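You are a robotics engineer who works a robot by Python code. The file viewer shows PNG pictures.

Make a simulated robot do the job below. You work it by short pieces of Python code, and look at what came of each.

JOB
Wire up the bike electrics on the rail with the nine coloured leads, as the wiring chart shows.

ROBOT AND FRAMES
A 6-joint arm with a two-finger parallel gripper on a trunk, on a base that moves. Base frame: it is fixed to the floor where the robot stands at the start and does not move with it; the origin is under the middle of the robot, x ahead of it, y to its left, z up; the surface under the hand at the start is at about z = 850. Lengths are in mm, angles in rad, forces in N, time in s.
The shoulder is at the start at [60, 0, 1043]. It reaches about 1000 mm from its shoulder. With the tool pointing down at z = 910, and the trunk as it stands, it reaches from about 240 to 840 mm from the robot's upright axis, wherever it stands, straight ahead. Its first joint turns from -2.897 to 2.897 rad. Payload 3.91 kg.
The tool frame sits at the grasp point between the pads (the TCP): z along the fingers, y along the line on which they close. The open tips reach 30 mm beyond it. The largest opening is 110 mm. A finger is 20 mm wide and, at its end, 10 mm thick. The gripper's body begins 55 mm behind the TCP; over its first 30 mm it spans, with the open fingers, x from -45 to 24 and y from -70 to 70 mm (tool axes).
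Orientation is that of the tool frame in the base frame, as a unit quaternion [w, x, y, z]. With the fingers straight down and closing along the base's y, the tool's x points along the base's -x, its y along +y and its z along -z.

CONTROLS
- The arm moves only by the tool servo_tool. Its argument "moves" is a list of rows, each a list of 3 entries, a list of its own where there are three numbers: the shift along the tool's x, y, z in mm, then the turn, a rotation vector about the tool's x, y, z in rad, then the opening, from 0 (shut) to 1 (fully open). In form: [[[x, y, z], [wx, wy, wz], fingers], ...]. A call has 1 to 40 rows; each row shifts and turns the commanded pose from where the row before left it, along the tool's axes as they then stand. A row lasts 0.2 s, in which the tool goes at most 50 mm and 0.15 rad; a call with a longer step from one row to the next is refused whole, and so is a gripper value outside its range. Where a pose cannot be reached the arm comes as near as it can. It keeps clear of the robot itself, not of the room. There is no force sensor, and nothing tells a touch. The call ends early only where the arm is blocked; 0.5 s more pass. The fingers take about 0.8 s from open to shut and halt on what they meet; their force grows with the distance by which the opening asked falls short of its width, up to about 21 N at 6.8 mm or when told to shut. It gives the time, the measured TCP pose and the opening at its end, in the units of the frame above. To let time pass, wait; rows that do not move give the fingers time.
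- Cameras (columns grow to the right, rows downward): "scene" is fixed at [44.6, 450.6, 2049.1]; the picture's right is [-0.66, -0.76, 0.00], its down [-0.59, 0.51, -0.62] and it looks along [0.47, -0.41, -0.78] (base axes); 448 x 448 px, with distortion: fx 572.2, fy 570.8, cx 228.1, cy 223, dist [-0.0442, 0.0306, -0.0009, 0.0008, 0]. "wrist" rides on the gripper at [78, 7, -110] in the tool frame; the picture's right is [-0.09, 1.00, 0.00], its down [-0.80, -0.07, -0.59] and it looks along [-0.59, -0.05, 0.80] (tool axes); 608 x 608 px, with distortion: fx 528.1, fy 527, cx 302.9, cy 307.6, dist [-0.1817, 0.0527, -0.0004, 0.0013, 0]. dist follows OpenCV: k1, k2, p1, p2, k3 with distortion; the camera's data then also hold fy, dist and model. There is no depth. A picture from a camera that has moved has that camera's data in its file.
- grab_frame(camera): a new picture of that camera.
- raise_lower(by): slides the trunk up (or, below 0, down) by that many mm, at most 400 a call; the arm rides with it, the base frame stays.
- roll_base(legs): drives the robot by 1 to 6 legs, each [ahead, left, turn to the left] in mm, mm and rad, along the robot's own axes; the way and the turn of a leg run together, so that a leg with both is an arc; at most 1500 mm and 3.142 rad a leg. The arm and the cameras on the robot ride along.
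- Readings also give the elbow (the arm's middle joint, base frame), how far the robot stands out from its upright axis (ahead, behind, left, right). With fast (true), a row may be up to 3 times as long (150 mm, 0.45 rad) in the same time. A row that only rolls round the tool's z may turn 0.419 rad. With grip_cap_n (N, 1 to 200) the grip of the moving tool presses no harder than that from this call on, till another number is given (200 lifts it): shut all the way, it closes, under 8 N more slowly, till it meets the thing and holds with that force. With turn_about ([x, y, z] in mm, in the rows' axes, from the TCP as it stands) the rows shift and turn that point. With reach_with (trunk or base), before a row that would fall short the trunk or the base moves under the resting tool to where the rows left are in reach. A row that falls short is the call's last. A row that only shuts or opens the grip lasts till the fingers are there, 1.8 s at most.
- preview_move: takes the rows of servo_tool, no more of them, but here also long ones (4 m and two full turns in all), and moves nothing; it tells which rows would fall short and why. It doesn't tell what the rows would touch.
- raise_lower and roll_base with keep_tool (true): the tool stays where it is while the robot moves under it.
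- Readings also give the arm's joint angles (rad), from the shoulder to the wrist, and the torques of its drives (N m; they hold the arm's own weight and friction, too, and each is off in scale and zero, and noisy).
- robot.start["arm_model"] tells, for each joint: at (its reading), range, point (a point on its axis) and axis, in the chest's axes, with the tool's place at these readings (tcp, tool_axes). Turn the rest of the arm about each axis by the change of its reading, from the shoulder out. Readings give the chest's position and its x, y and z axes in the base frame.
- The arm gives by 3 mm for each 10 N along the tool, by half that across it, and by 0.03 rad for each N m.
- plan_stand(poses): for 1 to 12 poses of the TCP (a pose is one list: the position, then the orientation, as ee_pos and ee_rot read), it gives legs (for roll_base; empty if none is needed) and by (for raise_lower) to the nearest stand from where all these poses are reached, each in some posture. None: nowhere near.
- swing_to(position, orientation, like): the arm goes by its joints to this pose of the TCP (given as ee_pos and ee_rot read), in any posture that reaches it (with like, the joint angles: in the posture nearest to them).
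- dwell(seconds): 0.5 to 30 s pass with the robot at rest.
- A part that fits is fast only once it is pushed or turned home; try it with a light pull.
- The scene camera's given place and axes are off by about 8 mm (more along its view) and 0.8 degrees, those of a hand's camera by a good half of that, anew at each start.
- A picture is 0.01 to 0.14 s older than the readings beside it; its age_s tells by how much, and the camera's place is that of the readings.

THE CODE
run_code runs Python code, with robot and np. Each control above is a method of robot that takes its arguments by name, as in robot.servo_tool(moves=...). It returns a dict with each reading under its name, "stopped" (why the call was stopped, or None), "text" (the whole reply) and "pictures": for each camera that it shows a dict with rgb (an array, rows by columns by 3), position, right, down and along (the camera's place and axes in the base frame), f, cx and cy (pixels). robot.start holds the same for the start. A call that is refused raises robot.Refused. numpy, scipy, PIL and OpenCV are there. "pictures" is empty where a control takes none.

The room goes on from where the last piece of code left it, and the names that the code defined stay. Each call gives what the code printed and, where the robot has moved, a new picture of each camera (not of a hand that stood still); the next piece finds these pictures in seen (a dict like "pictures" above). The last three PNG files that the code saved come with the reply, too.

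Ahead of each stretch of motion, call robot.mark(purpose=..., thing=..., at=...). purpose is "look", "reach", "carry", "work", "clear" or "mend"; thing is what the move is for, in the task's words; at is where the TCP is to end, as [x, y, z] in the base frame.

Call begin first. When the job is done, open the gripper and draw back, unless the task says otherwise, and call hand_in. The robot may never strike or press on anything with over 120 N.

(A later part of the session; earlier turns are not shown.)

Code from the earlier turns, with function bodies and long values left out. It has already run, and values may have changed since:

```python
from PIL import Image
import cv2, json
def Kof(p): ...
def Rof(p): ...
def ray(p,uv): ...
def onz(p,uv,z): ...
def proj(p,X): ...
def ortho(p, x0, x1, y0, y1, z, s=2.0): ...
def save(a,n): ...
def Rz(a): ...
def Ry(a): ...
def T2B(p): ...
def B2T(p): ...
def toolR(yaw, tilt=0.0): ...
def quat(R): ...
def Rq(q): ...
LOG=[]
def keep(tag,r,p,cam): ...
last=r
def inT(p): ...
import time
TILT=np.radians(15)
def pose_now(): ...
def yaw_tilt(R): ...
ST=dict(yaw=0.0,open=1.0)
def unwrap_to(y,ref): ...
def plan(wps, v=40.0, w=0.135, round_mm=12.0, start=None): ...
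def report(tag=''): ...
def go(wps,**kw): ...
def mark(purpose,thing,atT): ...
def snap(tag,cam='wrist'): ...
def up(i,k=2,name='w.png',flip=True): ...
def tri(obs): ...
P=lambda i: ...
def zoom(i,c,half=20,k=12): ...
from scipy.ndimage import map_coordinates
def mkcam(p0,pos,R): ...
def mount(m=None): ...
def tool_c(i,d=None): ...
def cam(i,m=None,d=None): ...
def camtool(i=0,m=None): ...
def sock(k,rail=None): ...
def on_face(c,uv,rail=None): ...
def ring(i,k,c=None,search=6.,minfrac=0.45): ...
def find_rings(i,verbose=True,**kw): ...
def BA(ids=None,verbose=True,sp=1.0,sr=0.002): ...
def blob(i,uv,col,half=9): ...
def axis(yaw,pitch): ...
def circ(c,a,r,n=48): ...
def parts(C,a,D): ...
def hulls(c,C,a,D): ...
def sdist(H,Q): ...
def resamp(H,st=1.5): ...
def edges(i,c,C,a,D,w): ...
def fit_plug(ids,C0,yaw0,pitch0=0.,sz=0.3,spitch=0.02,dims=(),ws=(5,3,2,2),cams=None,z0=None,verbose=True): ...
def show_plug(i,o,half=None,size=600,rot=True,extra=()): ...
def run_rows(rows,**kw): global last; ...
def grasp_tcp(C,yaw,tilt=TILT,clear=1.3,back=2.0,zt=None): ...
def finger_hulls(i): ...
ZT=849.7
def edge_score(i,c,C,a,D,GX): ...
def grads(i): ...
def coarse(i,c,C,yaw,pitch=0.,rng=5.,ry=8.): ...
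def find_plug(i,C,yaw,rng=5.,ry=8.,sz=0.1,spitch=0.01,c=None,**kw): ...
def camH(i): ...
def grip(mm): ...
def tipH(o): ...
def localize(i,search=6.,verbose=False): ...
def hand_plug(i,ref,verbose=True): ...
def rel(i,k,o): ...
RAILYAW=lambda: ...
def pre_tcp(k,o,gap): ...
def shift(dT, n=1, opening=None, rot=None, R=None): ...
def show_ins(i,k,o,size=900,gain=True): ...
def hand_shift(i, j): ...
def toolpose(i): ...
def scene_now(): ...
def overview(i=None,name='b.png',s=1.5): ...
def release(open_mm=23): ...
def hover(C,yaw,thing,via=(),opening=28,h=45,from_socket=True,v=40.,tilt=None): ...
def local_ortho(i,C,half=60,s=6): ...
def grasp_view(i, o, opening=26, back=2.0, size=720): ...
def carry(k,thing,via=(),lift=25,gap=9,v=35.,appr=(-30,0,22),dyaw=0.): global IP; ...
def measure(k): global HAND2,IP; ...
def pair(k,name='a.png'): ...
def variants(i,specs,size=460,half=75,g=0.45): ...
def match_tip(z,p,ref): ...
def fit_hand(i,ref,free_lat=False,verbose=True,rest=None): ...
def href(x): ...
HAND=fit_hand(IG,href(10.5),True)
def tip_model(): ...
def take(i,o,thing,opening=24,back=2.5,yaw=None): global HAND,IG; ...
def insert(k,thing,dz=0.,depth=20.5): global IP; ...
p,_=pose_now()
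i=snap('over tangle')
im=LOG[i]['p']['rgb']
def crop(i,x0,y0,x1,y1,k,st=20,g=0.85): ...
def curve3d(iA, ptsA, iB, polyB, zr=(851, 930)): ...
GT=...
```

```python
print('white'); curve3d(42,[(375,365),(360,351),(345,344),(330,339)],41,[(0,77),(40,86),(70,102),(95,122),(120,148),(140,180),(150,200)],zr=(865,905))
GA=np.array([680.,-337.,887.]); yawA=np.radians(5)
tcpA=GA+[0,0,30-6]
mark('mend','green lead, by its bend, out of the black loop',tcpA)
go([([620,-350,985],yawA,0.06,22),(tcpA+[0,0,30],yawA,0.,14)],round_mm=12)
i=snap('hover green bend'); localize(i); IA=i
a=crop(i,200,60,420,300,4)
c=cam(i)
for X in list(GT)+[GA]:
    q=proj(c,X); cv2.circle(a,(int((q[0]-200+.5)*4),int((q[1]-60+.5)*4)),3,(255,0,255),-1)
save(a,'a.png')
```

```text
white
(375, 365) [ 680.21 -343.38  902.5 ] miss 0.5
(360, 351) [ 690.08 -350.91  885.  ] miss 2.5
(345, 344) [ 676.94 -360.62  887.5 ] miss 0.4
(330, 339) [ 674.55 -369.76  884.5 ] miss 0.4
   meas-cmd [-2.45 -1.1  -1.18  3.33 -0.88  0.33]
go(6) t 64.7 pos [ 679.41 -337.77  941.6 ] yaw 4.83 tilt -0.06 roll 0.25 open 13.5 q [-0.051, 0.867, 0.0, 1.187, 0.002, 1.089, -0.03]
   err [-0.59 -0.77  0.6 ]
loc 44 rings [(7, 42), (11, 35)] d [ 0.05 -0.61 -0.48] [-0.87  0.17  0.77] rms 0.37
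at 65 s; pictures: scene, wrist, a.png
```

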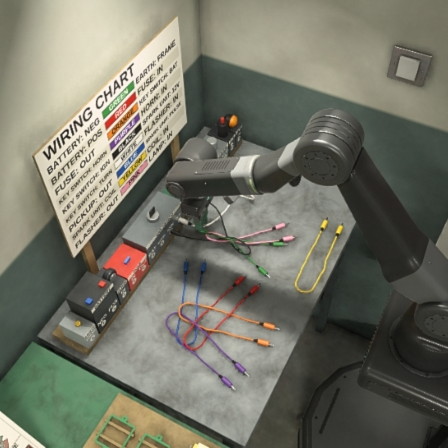

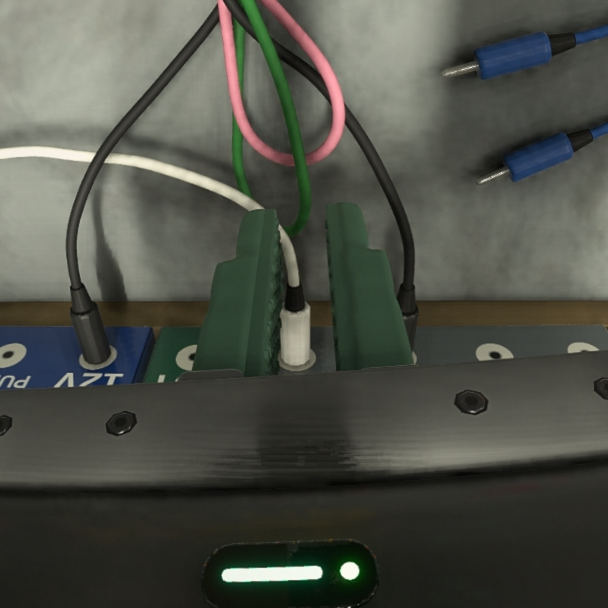

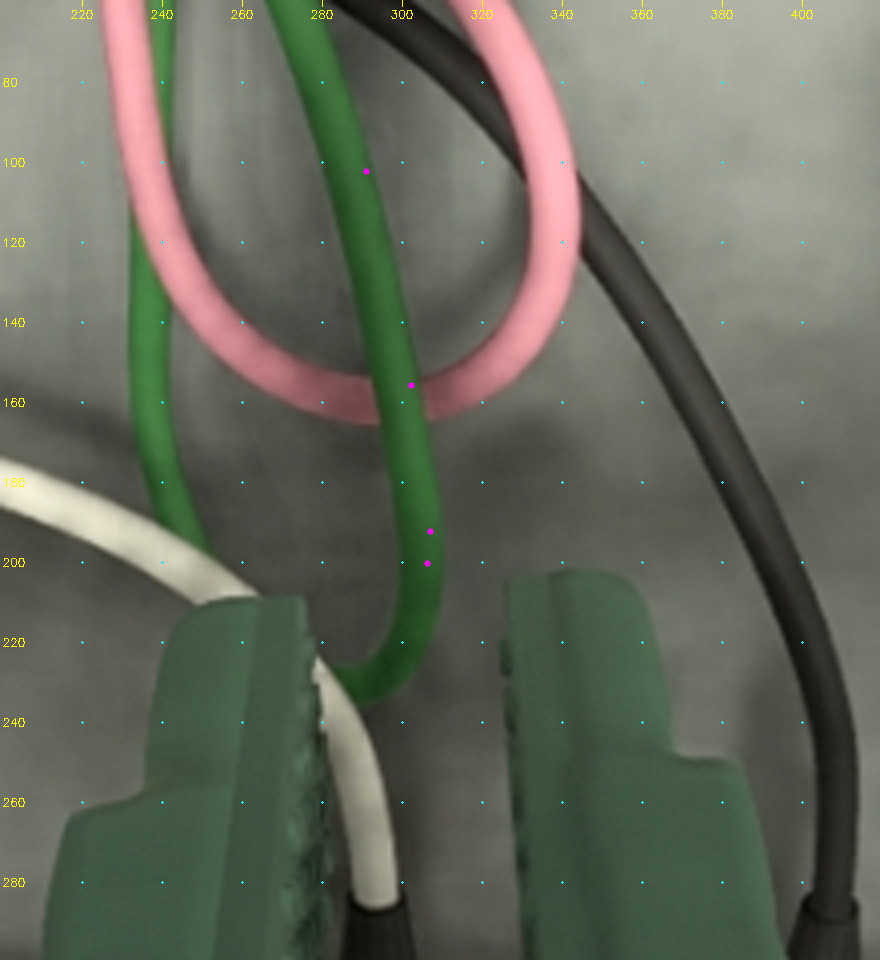

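```python
GT2=curve3d(44,[(298,158),(302,180),(305,200),(303,216),(296,228)],42,[(368,290),(376,310),(381,328),(383,339),(380,346),(372,347)],zr=(865,900))
curve3d(44,[(270,155),(290,159),(315,157),(332,140)],42,[(343,300),(355,314),(370,322),(385,325),(398,322),(403,310),(394,295)],zr=(865,900))
X=GT2[2]; tcpA=np.array([680.,X[1],882+30.]); print(tcpA)
go([(tcpA,yawA,0.,13)],start=tool_c(IA),v=15)
run_rows([[[0,0,0],[0,0,0],0.0]],grip_cap_n=6); print(last['opening'])
i=snap('pinch green'); a=crop(i,200,100,420,320,3)
go([(tcpA+[-4,4,18],yawA,0.,0),(tcpA+[0,8,45],yawA,0.03,0)],v=15,round_mm=5)
i=snap('lift green'); save(np.hstack([a,crop(i,200,100,420,320,3)]),'a.png')
```

```text
(298, 158) [ 659.82 -339.72  899.5 ] miss 0.1
(302, 180) [ 669.86 -338.49  893.  ] miss 0.1
(305, 200) [ 680.09 -337.45  886.5 ] miss 0.1
(303, 216) [ 687.55 -338.15  884.  ] miss 0.1
(296, 228) [ 694.81 -340.74  879.5 ] miss 0.1
(270, 155) [ 668.39 -349.8   873.5 ] miss 0.1
(290, 159) [ 667.89 -342.58  879.  ] miss 0.1
(315, 157) [ 665.71 -334.04  883.  ] miss 0.0
(332, 140) [ 658.36 -328.69  887.  ] miss 0.1
[ 680.   -337.45  912.  ]
   meas-cmd [-4.93 -2.23  0.8   3.15  0.8   3.14]
go(3) t 65.6 pos [ 677.34 -338.14  914.1 ] yaw 5.19 tilt -0.09 roll 0.14 open 13.5 q [-0.051, 0.908, 0.0, 1.206, 0.002, 1.03, -0.038]
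   err [-2.66 -0.69  2.1 ]
   meas-cmd [-2.01 -0.25 -0.7  -0.24  5.33  5.08]
3.5
   meas-cmd [-2.95 -0.08 -1.4  -1.7   0.71  2.02]
go(5) t 68.1 pos [ 678.86 -329.29  956.3 ] yaw 4.82 tilt 1.98 roll -0.11 open 3.7 q [-0.065, 0.833, 0.0, 1.208, 0.0, 1.066, -0.014]
   err [-1.14  0.16 -0.7 ]
at 68 s; pictures: scene, wrist, a.png
```

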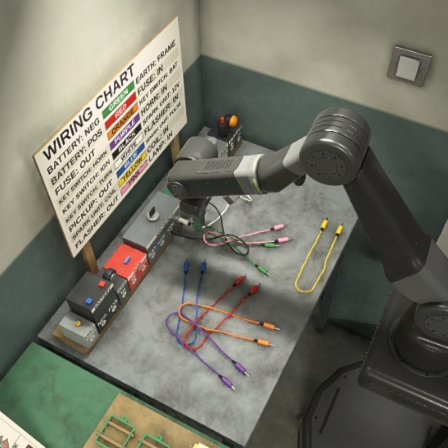

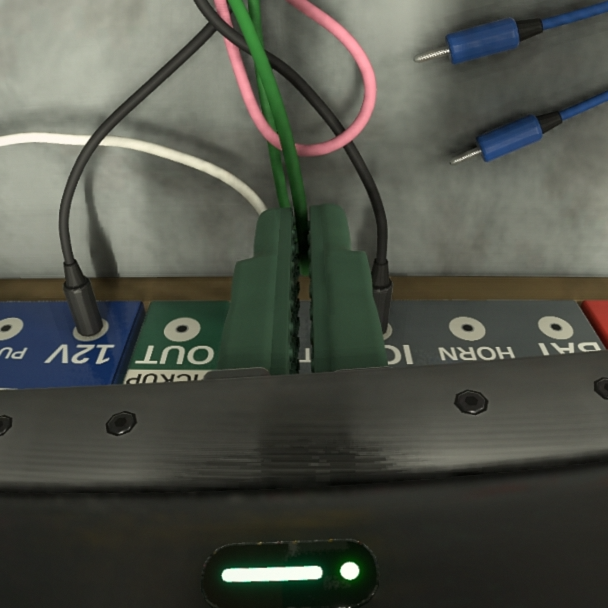

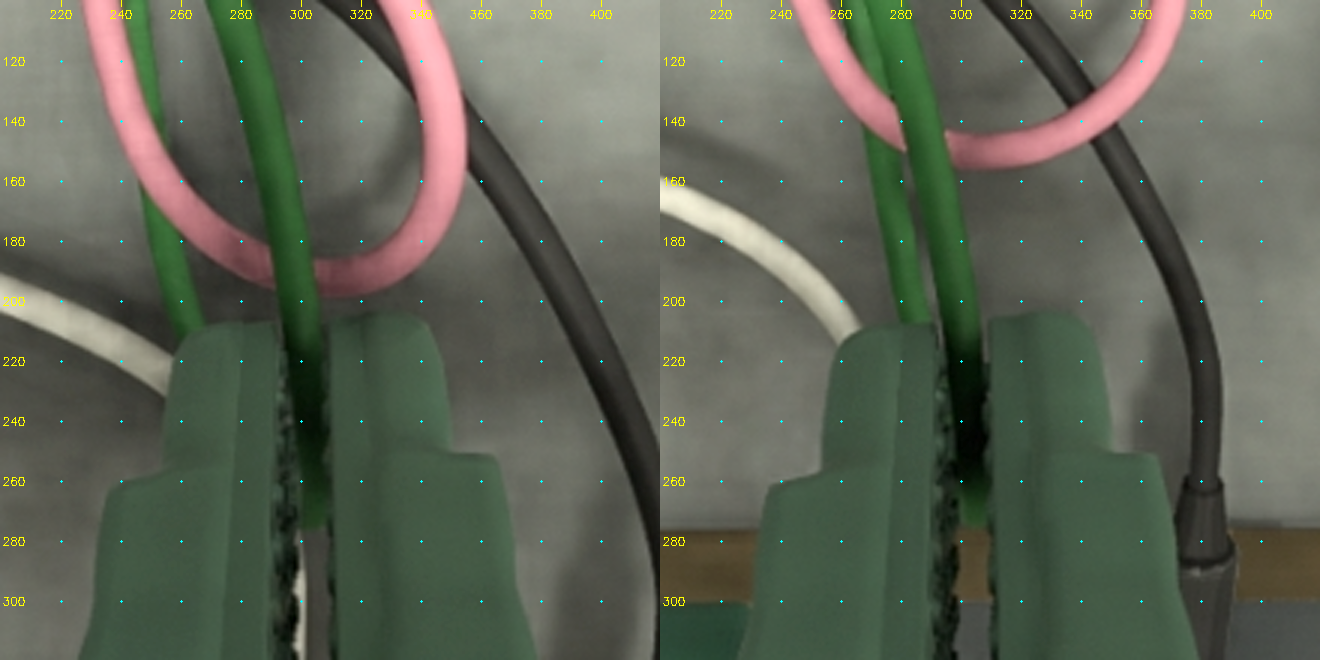

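```python
def scene_crop(box=(150,150,330,300),k=6,name='b.png'):
    i=scene_now(); im=Image.fromarray(LOG[i]['p']['rgb']).crop(box); im=im.resize((im.width*k,im.height*k),Image.LANCZOS)
    a=np.array(im); save((255*(a/255)**0.8).astype('u1'),name); return i
mark('mend','green lead, drawn out of the black loop',[760,-300,1200])
go([([725,-316,990],yawA,0.05,0),([752,-308,1035],yawA,0.06,0)],v=18)
print(last['joint torques']); sc=scene_crop()
```

```text
meas-cmd [-1.93 -1.59 -1.39 -0.59  7.01  7.3 ]
go(8) t 70.1 pos [ 753.   -309.79 1035.1 ] yaw 5.30 tilt 3.08 roll 0.10 open 3.7 q [-0.087, 0.899, 0.0, 0.84, 0.0, 1.349, 0.0]
   err [ 1.   -1.79  0.1 ]
[-0.03, -25.73, -0.67, -7.7, -0.94, -0.12, -0.01]
at 70 s; pictures: scene, wrist, b.png
```

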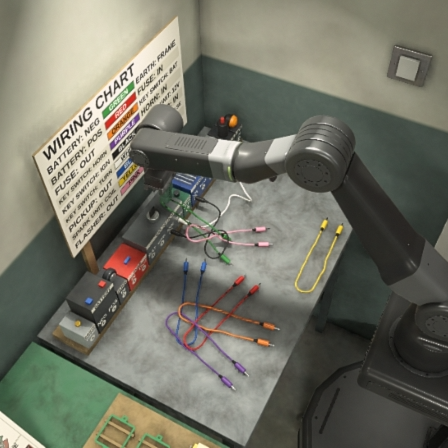

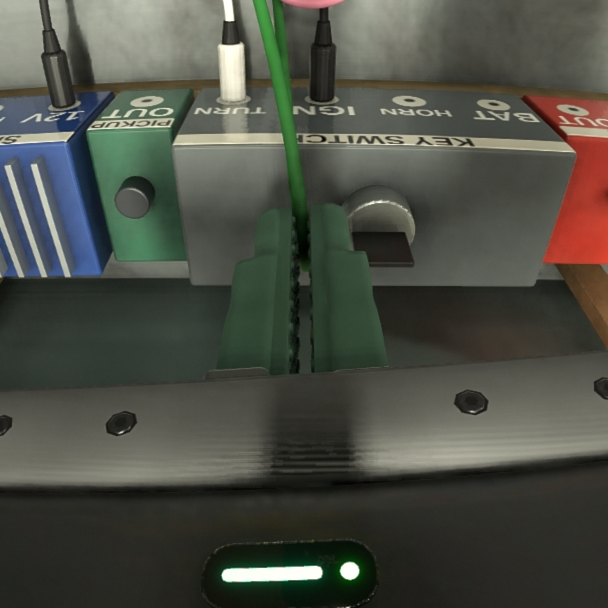

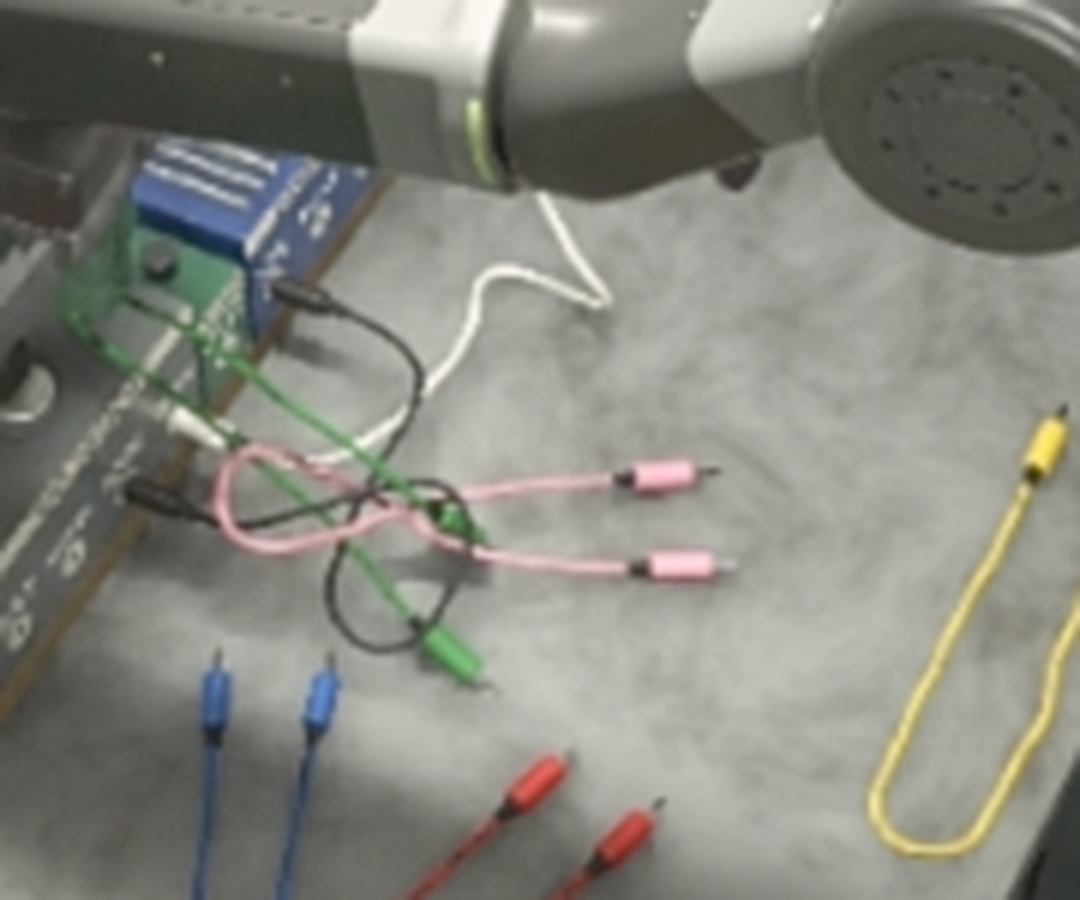

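```python
go([([765,-303,1105],yawA,0.15,0)],v=14)
print(last['joint torques']); sc=scene_crop((150,160,300,290),6)
```

```text
meas-cmd [-4.04 -1.09 -1.37  1.28  4.64  3.81]
go(7) t 72.0 pos [ 762.45 -302.63 1105.1 ] yaw 4.80 tilt 8.74 roll 0.09 open 3.7 q [-0.096, 0.833, 0.0, 0.766, -0.002, 1.388, 0.017]
   err [-2.55  0.37  0.1 ]
[0.71, -25.16, -0.64, -7.82, -1.0, -0.37, -0.08]
at 72 s; pictures: scene, wrist, b.png
```

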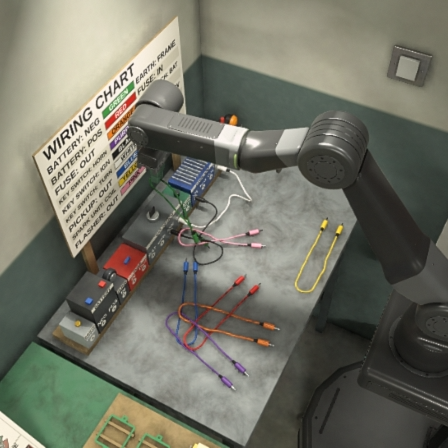

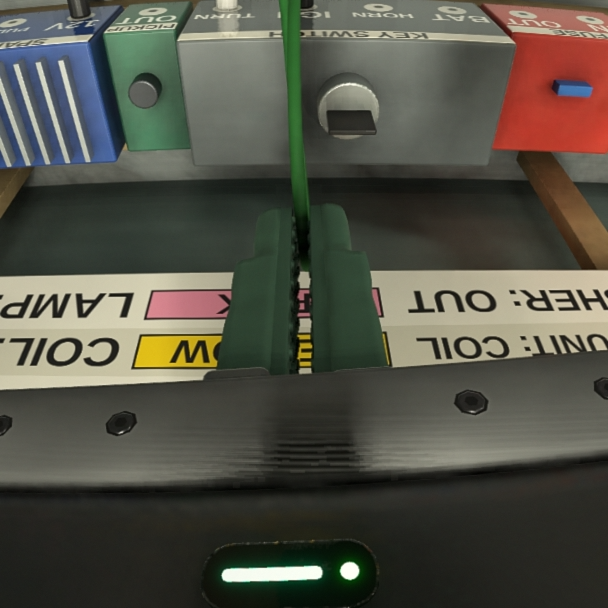

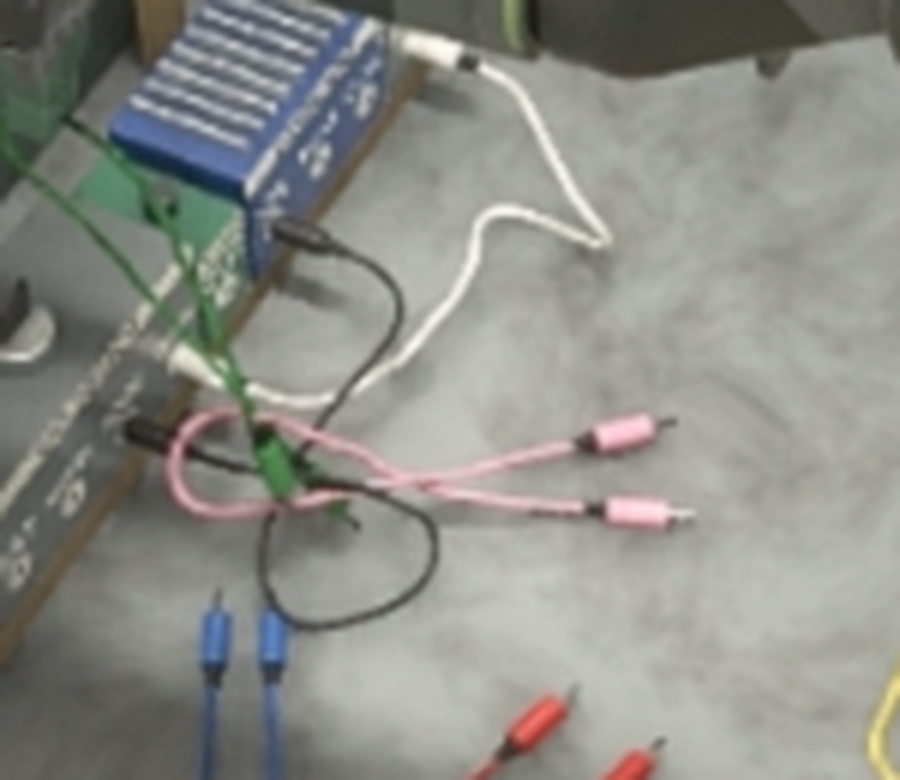

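```python
go([([745,-305,1175],yawA,0.2,0)],v=14)
print(last['joint torques']); sc=scene_crop((150,160,300,290),6)
```

```text
meas-cmd [-2.21  1.76  0.11 -2.12  1.56 -1.23]
go(7) t 74.1 pos [ 746.49 -301.99 1176.4 ] yaw 4.71 tilt 11.62 roll -0.21 open 3.7 q [-0.099, 0.738, 0.0, 0.744, -0.007, 1.456, 0.019]
   err [1.49 3.01 1.4 ]
[0.77, -23.15, -0.54, -8.67, -0.93, -0.2, -0.08]
at 74 s; pictures: scene, wrist, b.png
```

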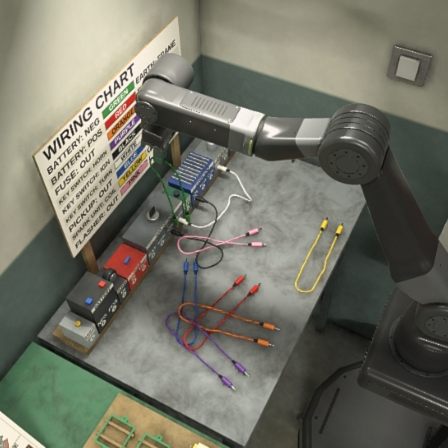

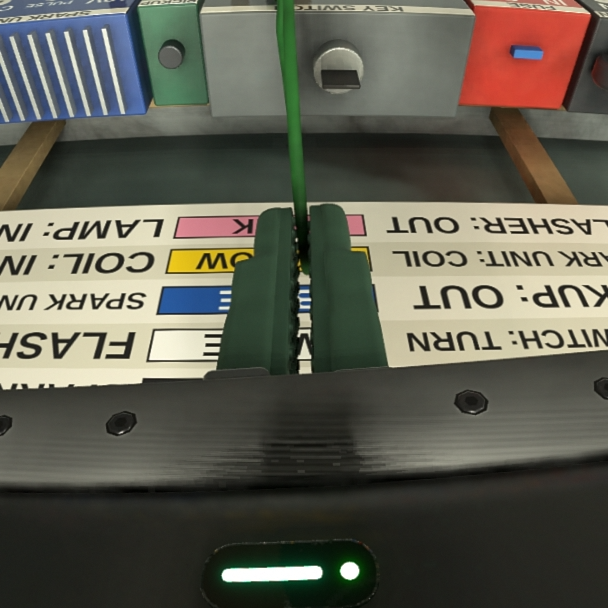

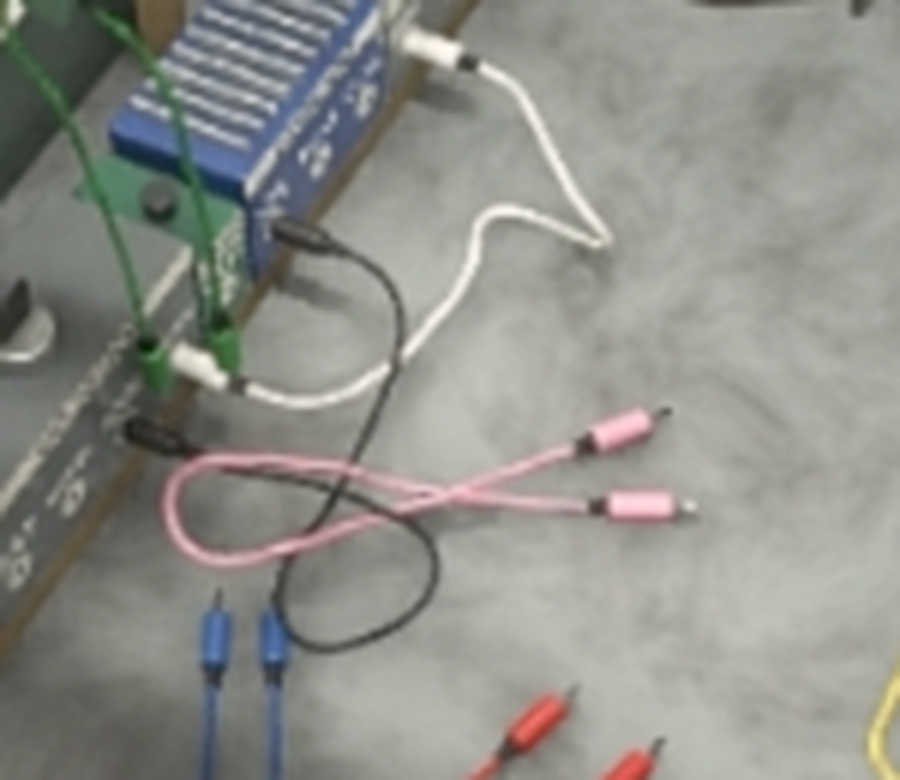

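```python
wp=[([715,-295,1212],0.0,0.2,0),([680,-200,1218],np.radians(-25),0.12,0),([690,-20,1212],np.radians(-80),0.02,0),([700,27,1180],np.radians(-90),0.,0)]
rows,_=plan(wp,v=25,round_mm=15); print(robot.preview_move(moves=rows)['text'])
mark('carry','green lead to the strip in front of its sockets',[425,27,920])
go(wp,v=25,round_mm=15)
i=snap('green hanging'); sc=scene_crop((40,230,200,380),6)
```

```text
every row is in reach
   meas-cmd [-4.29 -1.86 -2.42 -2.13  1.56  4.05]
go(17) t 79.8 pos [ 697.52   23.32 1178.1 ] yaw -89.70 tilt 0.00 roll 0.00 open 3.7 q [-0.581, 0.988, 0.0, 0.271, 0.002, 1.88, 2.15]
   err [-2.48 -3.68 -1.9 ]
at 80 s; pictures: scene, wrist, b.png
```

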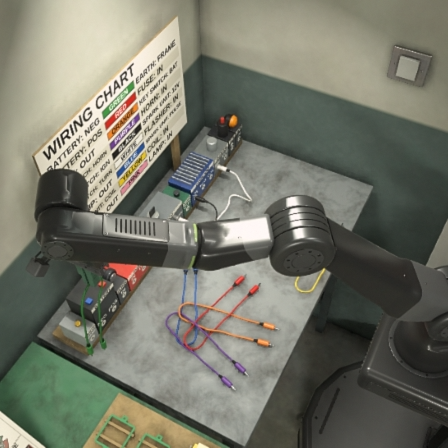

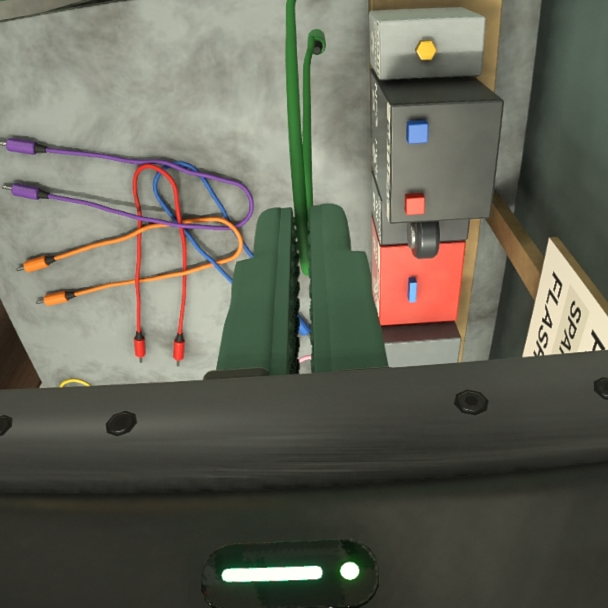

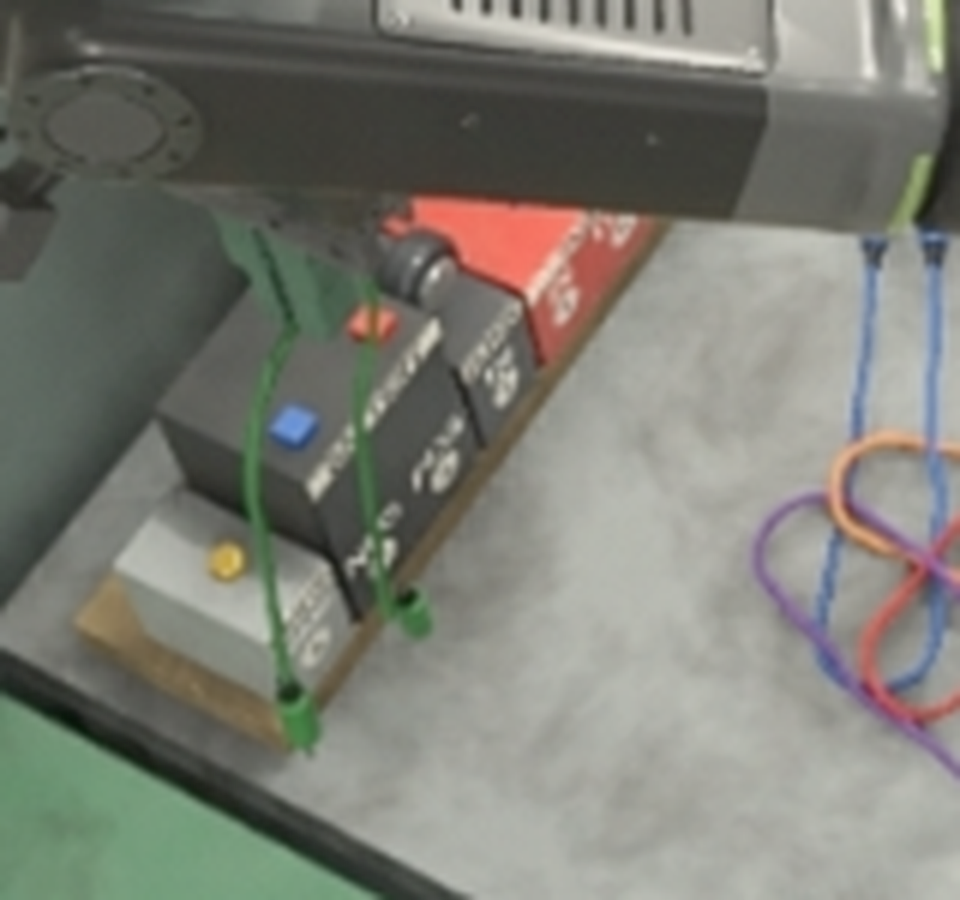

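```python
X1,r_=tri([(cam(i),(318,46)),(cam(sc),(108.8,332.5))]); print(X1,r_)
c=cam(sc); d=ray(c,(89.5,350))[0]
for u in (690,700,710): print(c['position']+d*(u-c['position'][0])/d[0])
print(proj(cam(i),[700,80,900]))
save(crop(i,240,0,400,130,5),'a.png')
```

```text
[705.67  36.06 947.55] [[-4.4, 14.1], [-3.4, 2.7]]
[ 690.     96.11 1003.08]
[700.    89.72 981.38]
[710.    83.33 959.68]
[298.84 -18.37]
at 80 s; pictures: a.png
```

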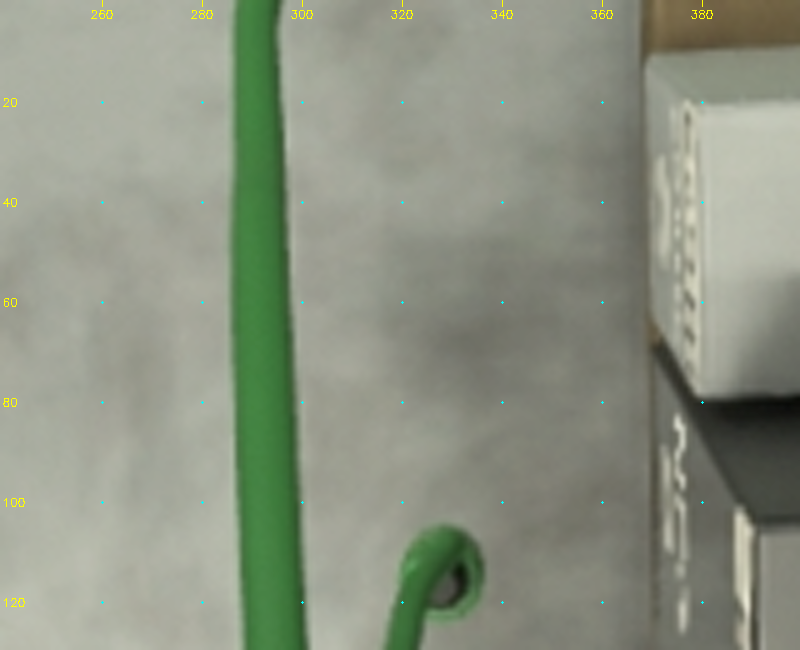

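```python
def greenplugs(i):
    a=LOG[i]['p']['rgb'].astype(int); m=((a[...,1]-a[...,0]>28)&(a[...,1]-a[...,2]>28)).astype('u1'); m[:318]=0; m[:,130:]=0; m[:,:70]=0; m[366:]=0; m[355:,:80]=0
    m=cv2.morphologyEx(m,cv2.MORPH_OPEN,np.ones((4,4),'u1')); n,l,st,cen=cv2.connectedComponentsWithStats(m); return cen[1:]
for n in range(6):
    sc=scene_now(); print(greenplugs(sc).round(1).tolist()); time.sleep(0.15)
r=robot.dwell(seconds=2.0); last=r; print(r['time_s'])
for n in range(4):
    sc=scene_now(); print(greenplugs(sc).round(1).tolist()); time.sleep(0.15)
i=snap('green hanging'); sc=scene_now(); save(np.hstack([crop(i,250,0,390,140,4),crop(sc,60,290,130,360,8,st=10)]),'a.png')
```

```text
[[92.1, 349.9], [102.9, 351.6]]
[[117.9, 343.6], [92.4, 350.0]]
[[118.5, 336.0], [92.2, 349.8]]
[[116.5, 338.0], [92.6, 349.9]]
[[115.0, 339.0], [92.5, 349.9]]
[[114.5, 340.0], [92.6, 349.9]]
86.5
[[111.5, 342.5], [93.0, 350.0]]
[[111.5, 342.5], [92.9, 350.1]]
[[111.5, 342.0], [93.0, 350.0]]
[[111.5, 342.5], [93.0, 350.0]]
at 86 s; pictures: scene, wrist, a.png
```

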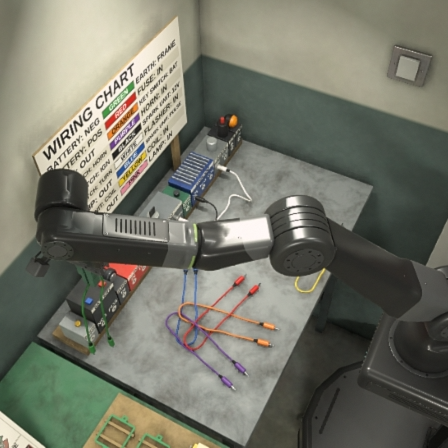

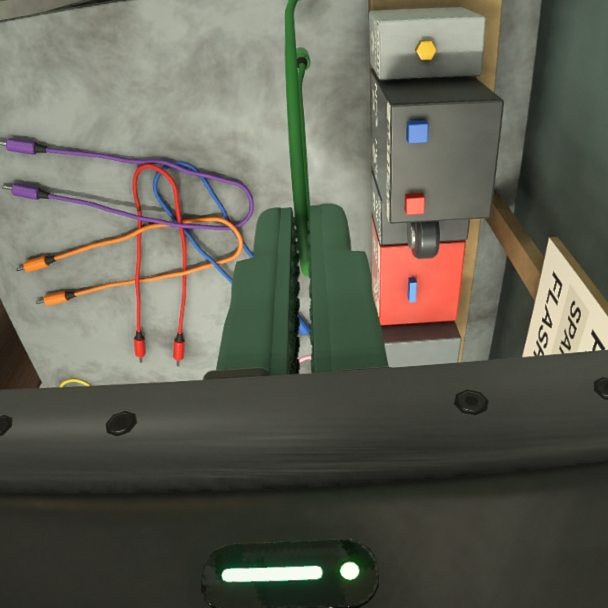

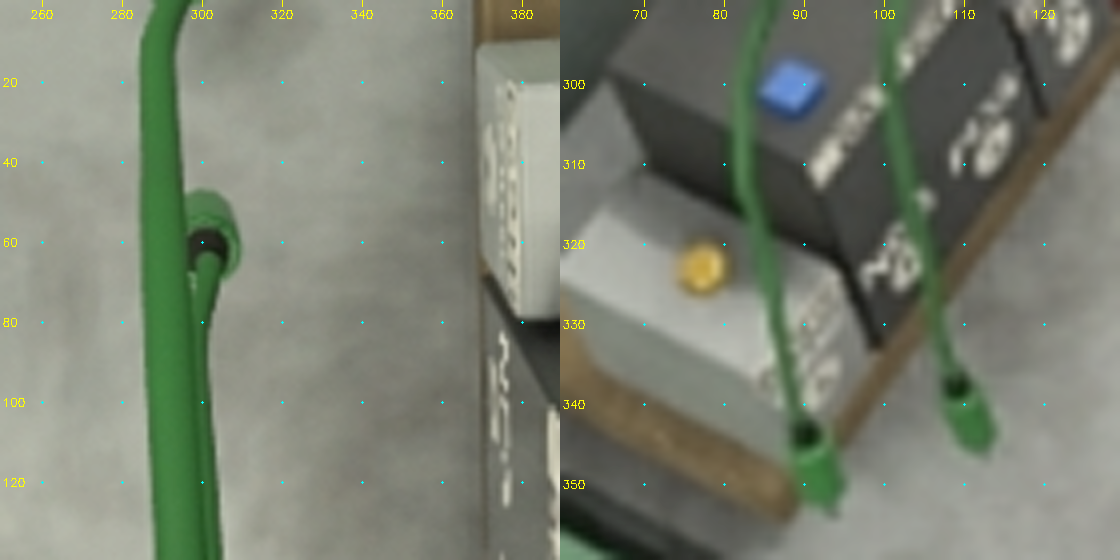

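```python
X1,r_=tri([(cam(i),(301,58)),(cam(sc),(110.5,341.5))]); print(X1,r_)
c=cam(sc); d=ray(c,(91.5,348.5))[0]; X2=c['position']+d*(X1[0]+2-c['position'][0])/d[0]; print(X2)
y=np.radians(-90)
wp=[([696,-8,1150],y,0,0),([690,-12,1115],y,0,0),([660,-10,1085],y,0,0),([600,-5,1050],y,0,0),([535,0,1005],y,0,0)]
go(wp,v=14,round_mm=12)
i=snap('laying'); sc=overview()
```

```text
[697.99  34.49 923.42] [[0.3, -1.3], [0.3, -0.3]]
[699.99  84.05 977.79]
   meas-cmd [-4.44  0.07 -2.42 -3.25  3.21  2.13]
go(20) t 90.8 pos [ 534.95    2.77 1004.8 ] yaw -90.11 tilt 0.06 roll -0.09 open 3.7 q [-0.714, 0.688, 0.0, 1.316, 0.0, 1.14, 2.292]
   err [-0.05  2.77 -0.2 ]
at 91 s; pictures: scene, wrist, b.png
```

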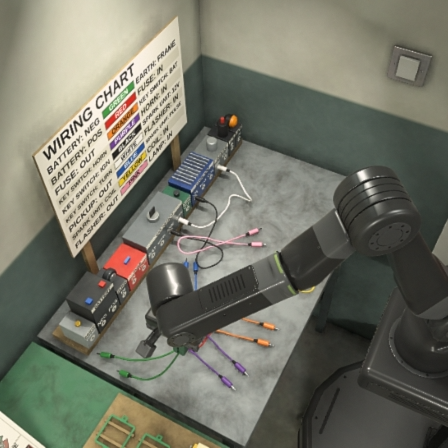

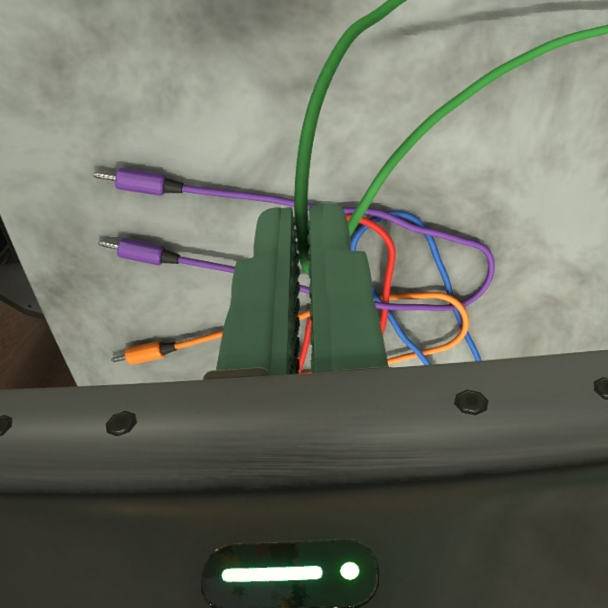

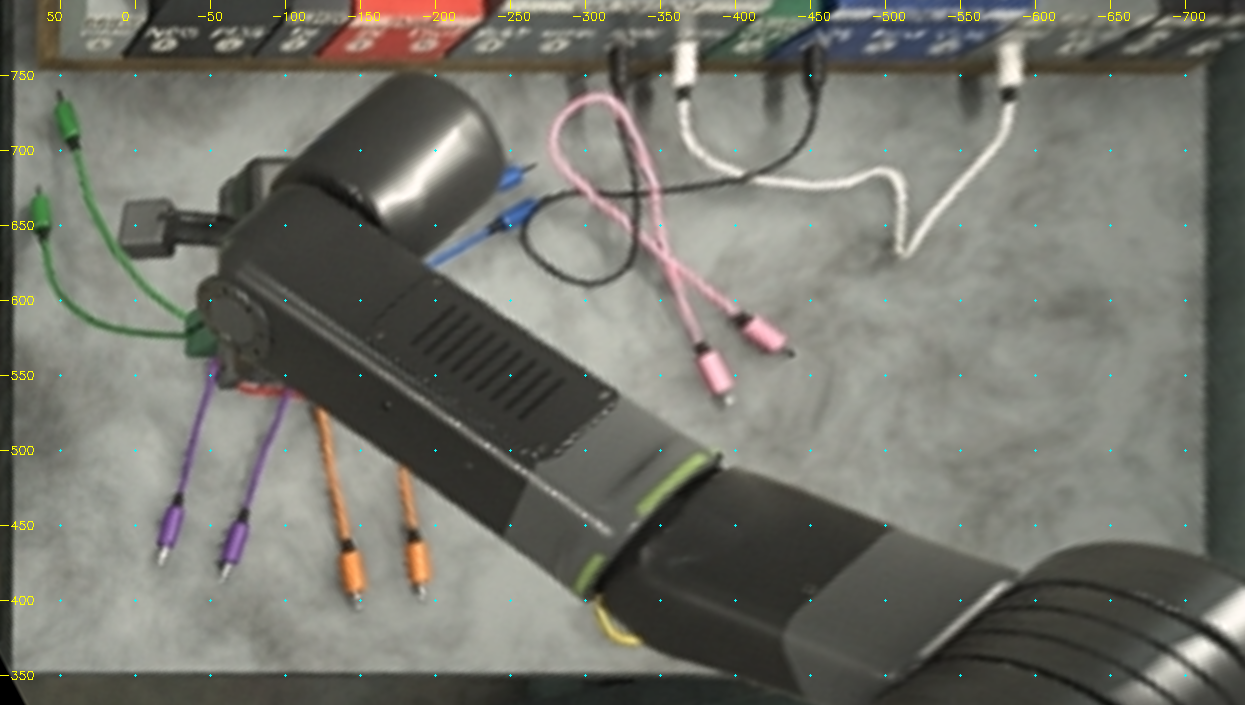

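```python
wp=[([490,0,965],np.radians(-108),0,0),([452,5,930],np.radians(-119),0,0)]
rows,_=plan(wp,v=14); print(robot.preview_move(moves=rows)['text'])
go(wp,v=14,round_mm=12)
sc=scene_now(); save(ortho(cam(sc),380,780,-200,110,856,2.2),'b.png')
```

```text
every row is in reach
   meas-cmd [-7.17 -0.08 -1.96 -4.98 -3.78 -2.28]
go(9) t 93.2 pos [449.52   5.27 930.2 ] yaw -119.25 tilt -0.11 roll 0.40 open 3.7 q [-0.834, 0.681, 0.0, 1.597, -0.005, 0.86, 2.922]
   err [-2.48  0.27  0.2 ]
at 93 s; pictures: scene, wrist, b.png
```

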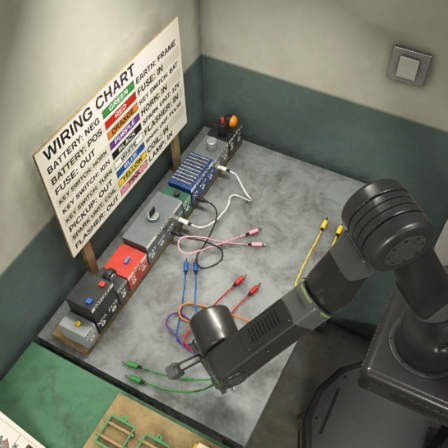

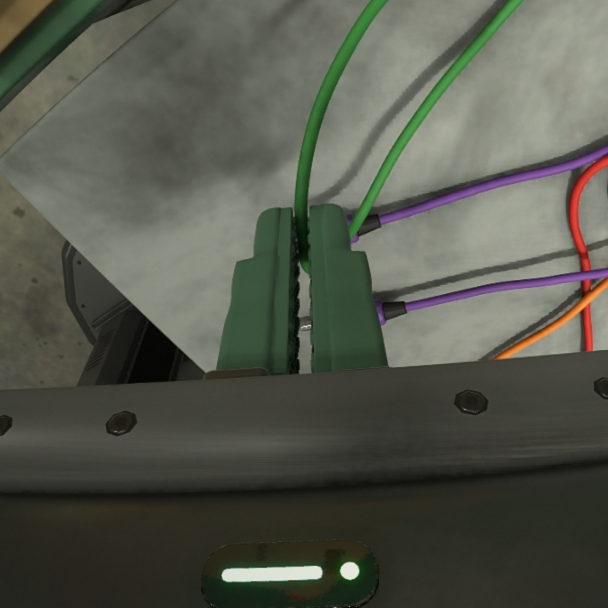

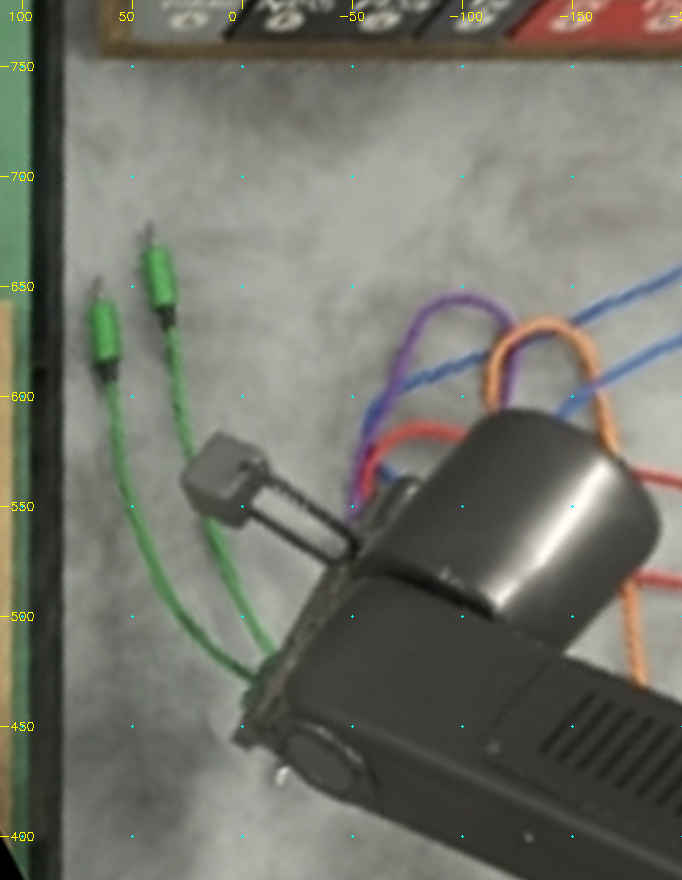

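```python
y=ST['yaw']
go([([452,22,905],y,0,0)],v=14)
mark('clear','green lead',[470,22,960])
run_rows([[[0,0,0],[0,0,0],18/110]],grip_cap_n=200); print(last['opening'])
mark('reach','green lead, first plug',grasp_tcp([652,38],0.15))
go([([453,22,935],y,0,18),([480,22,965],y+0.3,0.03,22),([600,36,960],np.radians(0),TILT,22)],round_mm=8)
i=snap('green laid'); sc=scene_now()
save(ortho(cam(i),560,740,-40,100,856,4),'a.png')
```

```text
meas-cmd [-3.79 -0.07 -1.53 -1.9  -0.53 -5.16]
go(4) t 94.9 pos [455.24  22.15 905.5 ] yaw -119.17 tilt -0.06 roll -0.25 open 3.7 q [-0.848, 0.752, 0.0, 1.559, 0.007, 0.829, 2.925]
   err [3.24 0.15 0.5 ]
   meas-cmd [-4.04  0.14 -1.83 -1.88 -0.56  6.13]
17.9
   meas-cmd [-4.22  1.06 -3.18 -3.25  2.45  3.28]
go(18) t 99.8 pos [599.93  35.93 958.6 ] yaw -0.16 tilt 14.83 roll -0.08 open 21.6 q [-0.738, 0.817, 0.0, 1.293, -0.234, 0.852, 0.885]
   err [-0.07 -0.07 -1.4 ]
at 100 s; pictures: scene, wrist, a.png
```

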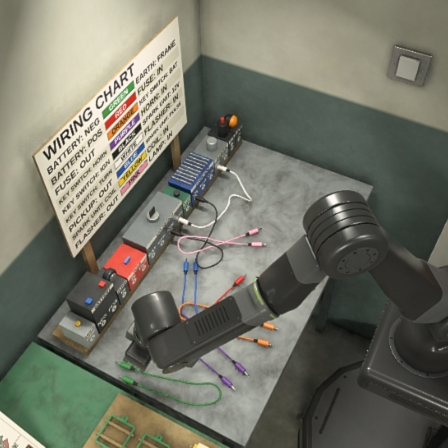

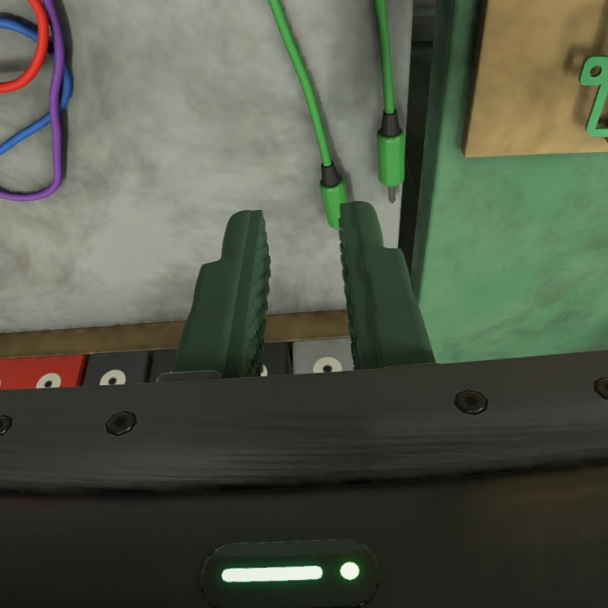

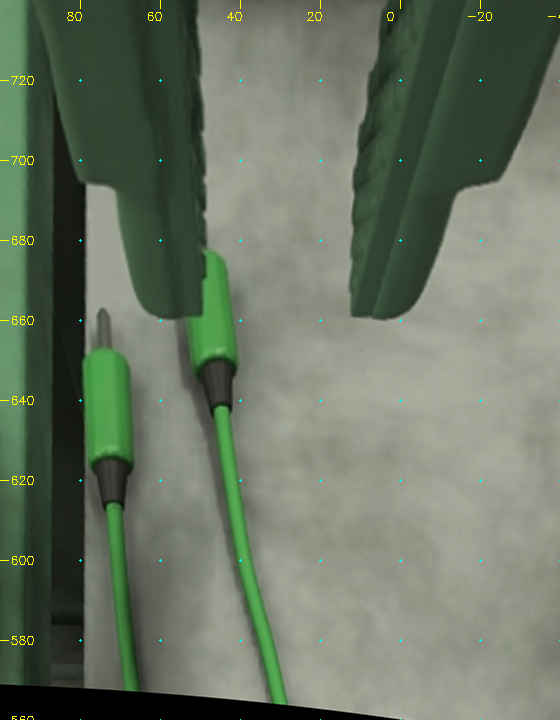

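```python
IG0=i; localize(i)
print('board corner',tri([(cam(0),(411.5,195)),(cam(i),(464.5,156))]))
def vscan(j,u,z,v0=60,v1=115):
    vs=np.arange(v0,v1,0.5); q=proj(cam(j),np.c_[np.full(len(vs),u),vs,np.full(len(vs),z)])
    return vs,np.stack([map_coordinates(LOG[j]['p']['rgb'][...,c].astype('f4'),[q[:,1],q[:,0]],order=1) for c in range(3)],1)
rows=[]
for j in (0,2,i,sc):
    vs,pr=vscan(j,690 if j!=sc else 780,850); rows.append(np.repeat(np.repeat(pr[None],50,0),8,1)); print(j,cam(j)['position'])
a=np.ascontiguousarray(np.vstack(rows).clip(0,255).astype('u1'))
for v in range(60,115,5): cv2.putText(a,str(v),(int((v-60)*16),12),0,0.4,(255,255,0),1); cv2.line(a,(int((v-60)*16),0),(int((v-60)*16),200),(255,255,0),1)
save(a,'a.png')
o=find_plug(i,[636,73,ZT+6],np.radians(2),rng=5,ry=4)
save(grasp_view(i,o,20,back=2.5,size=560),'b.png')
```

```text
no rings
board corner (array([638.72, 105.84, 856.5 ]), [[0.1, -0.6], [-0.6, 1.0]])
0 [ 424.5   104.79 1277.4 ]
2 [ 379.61  -51.   1277.18]
67 [ 496.16   41.62 1048.33]
68 [ 210.08  402.74 2044.33]
plug [636.32  73.02 855.7 ] yaw 2.9 pitch -0.1 {} n 138 rms 0.31
at 100 s; pictures: a.png, b.png
```

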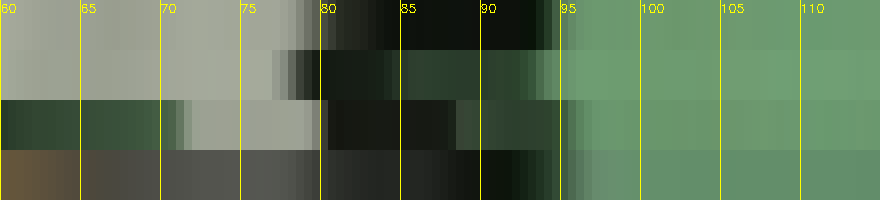

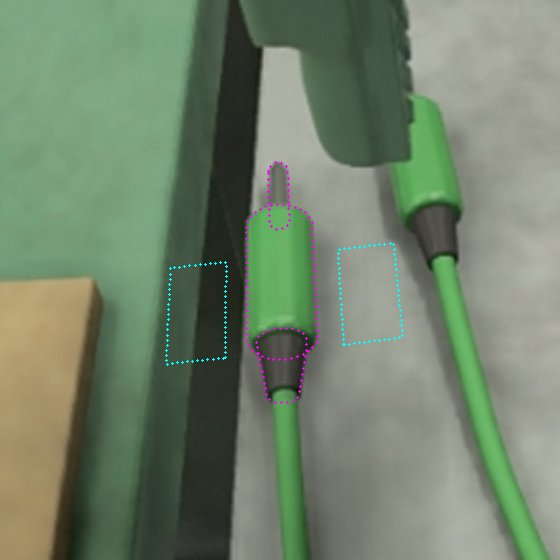

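```python
i=hover(o['C'],o['yaw'],'green lead, first plug',opening=21,h=35,from_socket=False)
o2=find_plug(i,o['C'],o['yaw'],rng=4,ry=4); assert np.linalg.norm(o2['C']-o['C'])<4
if take(i,o2,'green lead, first plug',20,back=2.5):
    p0,_=pose_now(); mark('carry','green lead toward BATTERY NEG',pre_tcp(1,HAND,-13))
    go([(p0+[0,0,22],ST['yaw'],TILT,0),([672,72,940],np.radians(3),TILT,0)],v=20,round_mm=6)
    j=snap('green up'); sc=scene_now(); save(ortho(cam(sc),400,780,-160,130,856,2),'b.png')
```

```text
meas-cmd [-4.44  0.35 -2.72 -3.31  1.87 -2.91]
go(3) t 100.8 pos [627.16  71.9  918.  ] yaw 2.57 tilt 15.03 roll -0.01 open 21.6 q [-0.75, 0.951, 0.0, 1.164, -0.232, 0.836, 0.85]
   err [-0.   -0.66  0.64]
plug [637.63  73.44 855.69] yaw 3.2 pitch -0.0 {} n 167 rms 0.39
   meas-cmd [-4.16 -0.24 -2.46 -0.7   5.39  5.18]
go(3) t 102.1 pos [627.8   72.72 882.8 ] yaw 3.65 tilt 14.75 roll 0.15 open 20.6 q [-0.747, 1.005, 0.0, 1.169, -0.229, 0.777, 0.836]
   err [-0.17 -0.19  0.44]
   meas-cmd [-4.11  0.17 -2.56 -2.31  7.91  4.55]
opening 10.9
in hand [  8.9  -0.1 -27.1] yaw 0.0 pitch 0.1 tip [ 35.35  -0.09 -27.05] n 84 rms 0.35
   meas-cmd [-4.56 -0.63 -1.91 -4.36  3.36  6.96]
go(5) t 104.2 pos [671.08  70.87 941.  ] yaw 3.14 tilt 15.25 roll -0.13 open 10.9 q [-0.703, 0.99, 0.0, 1.0, -0.201, 0.949, 0.754]
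   err [-0.92 -1.13  1.  ]
at 104 s; pictures: scene, wrist, b.png
```

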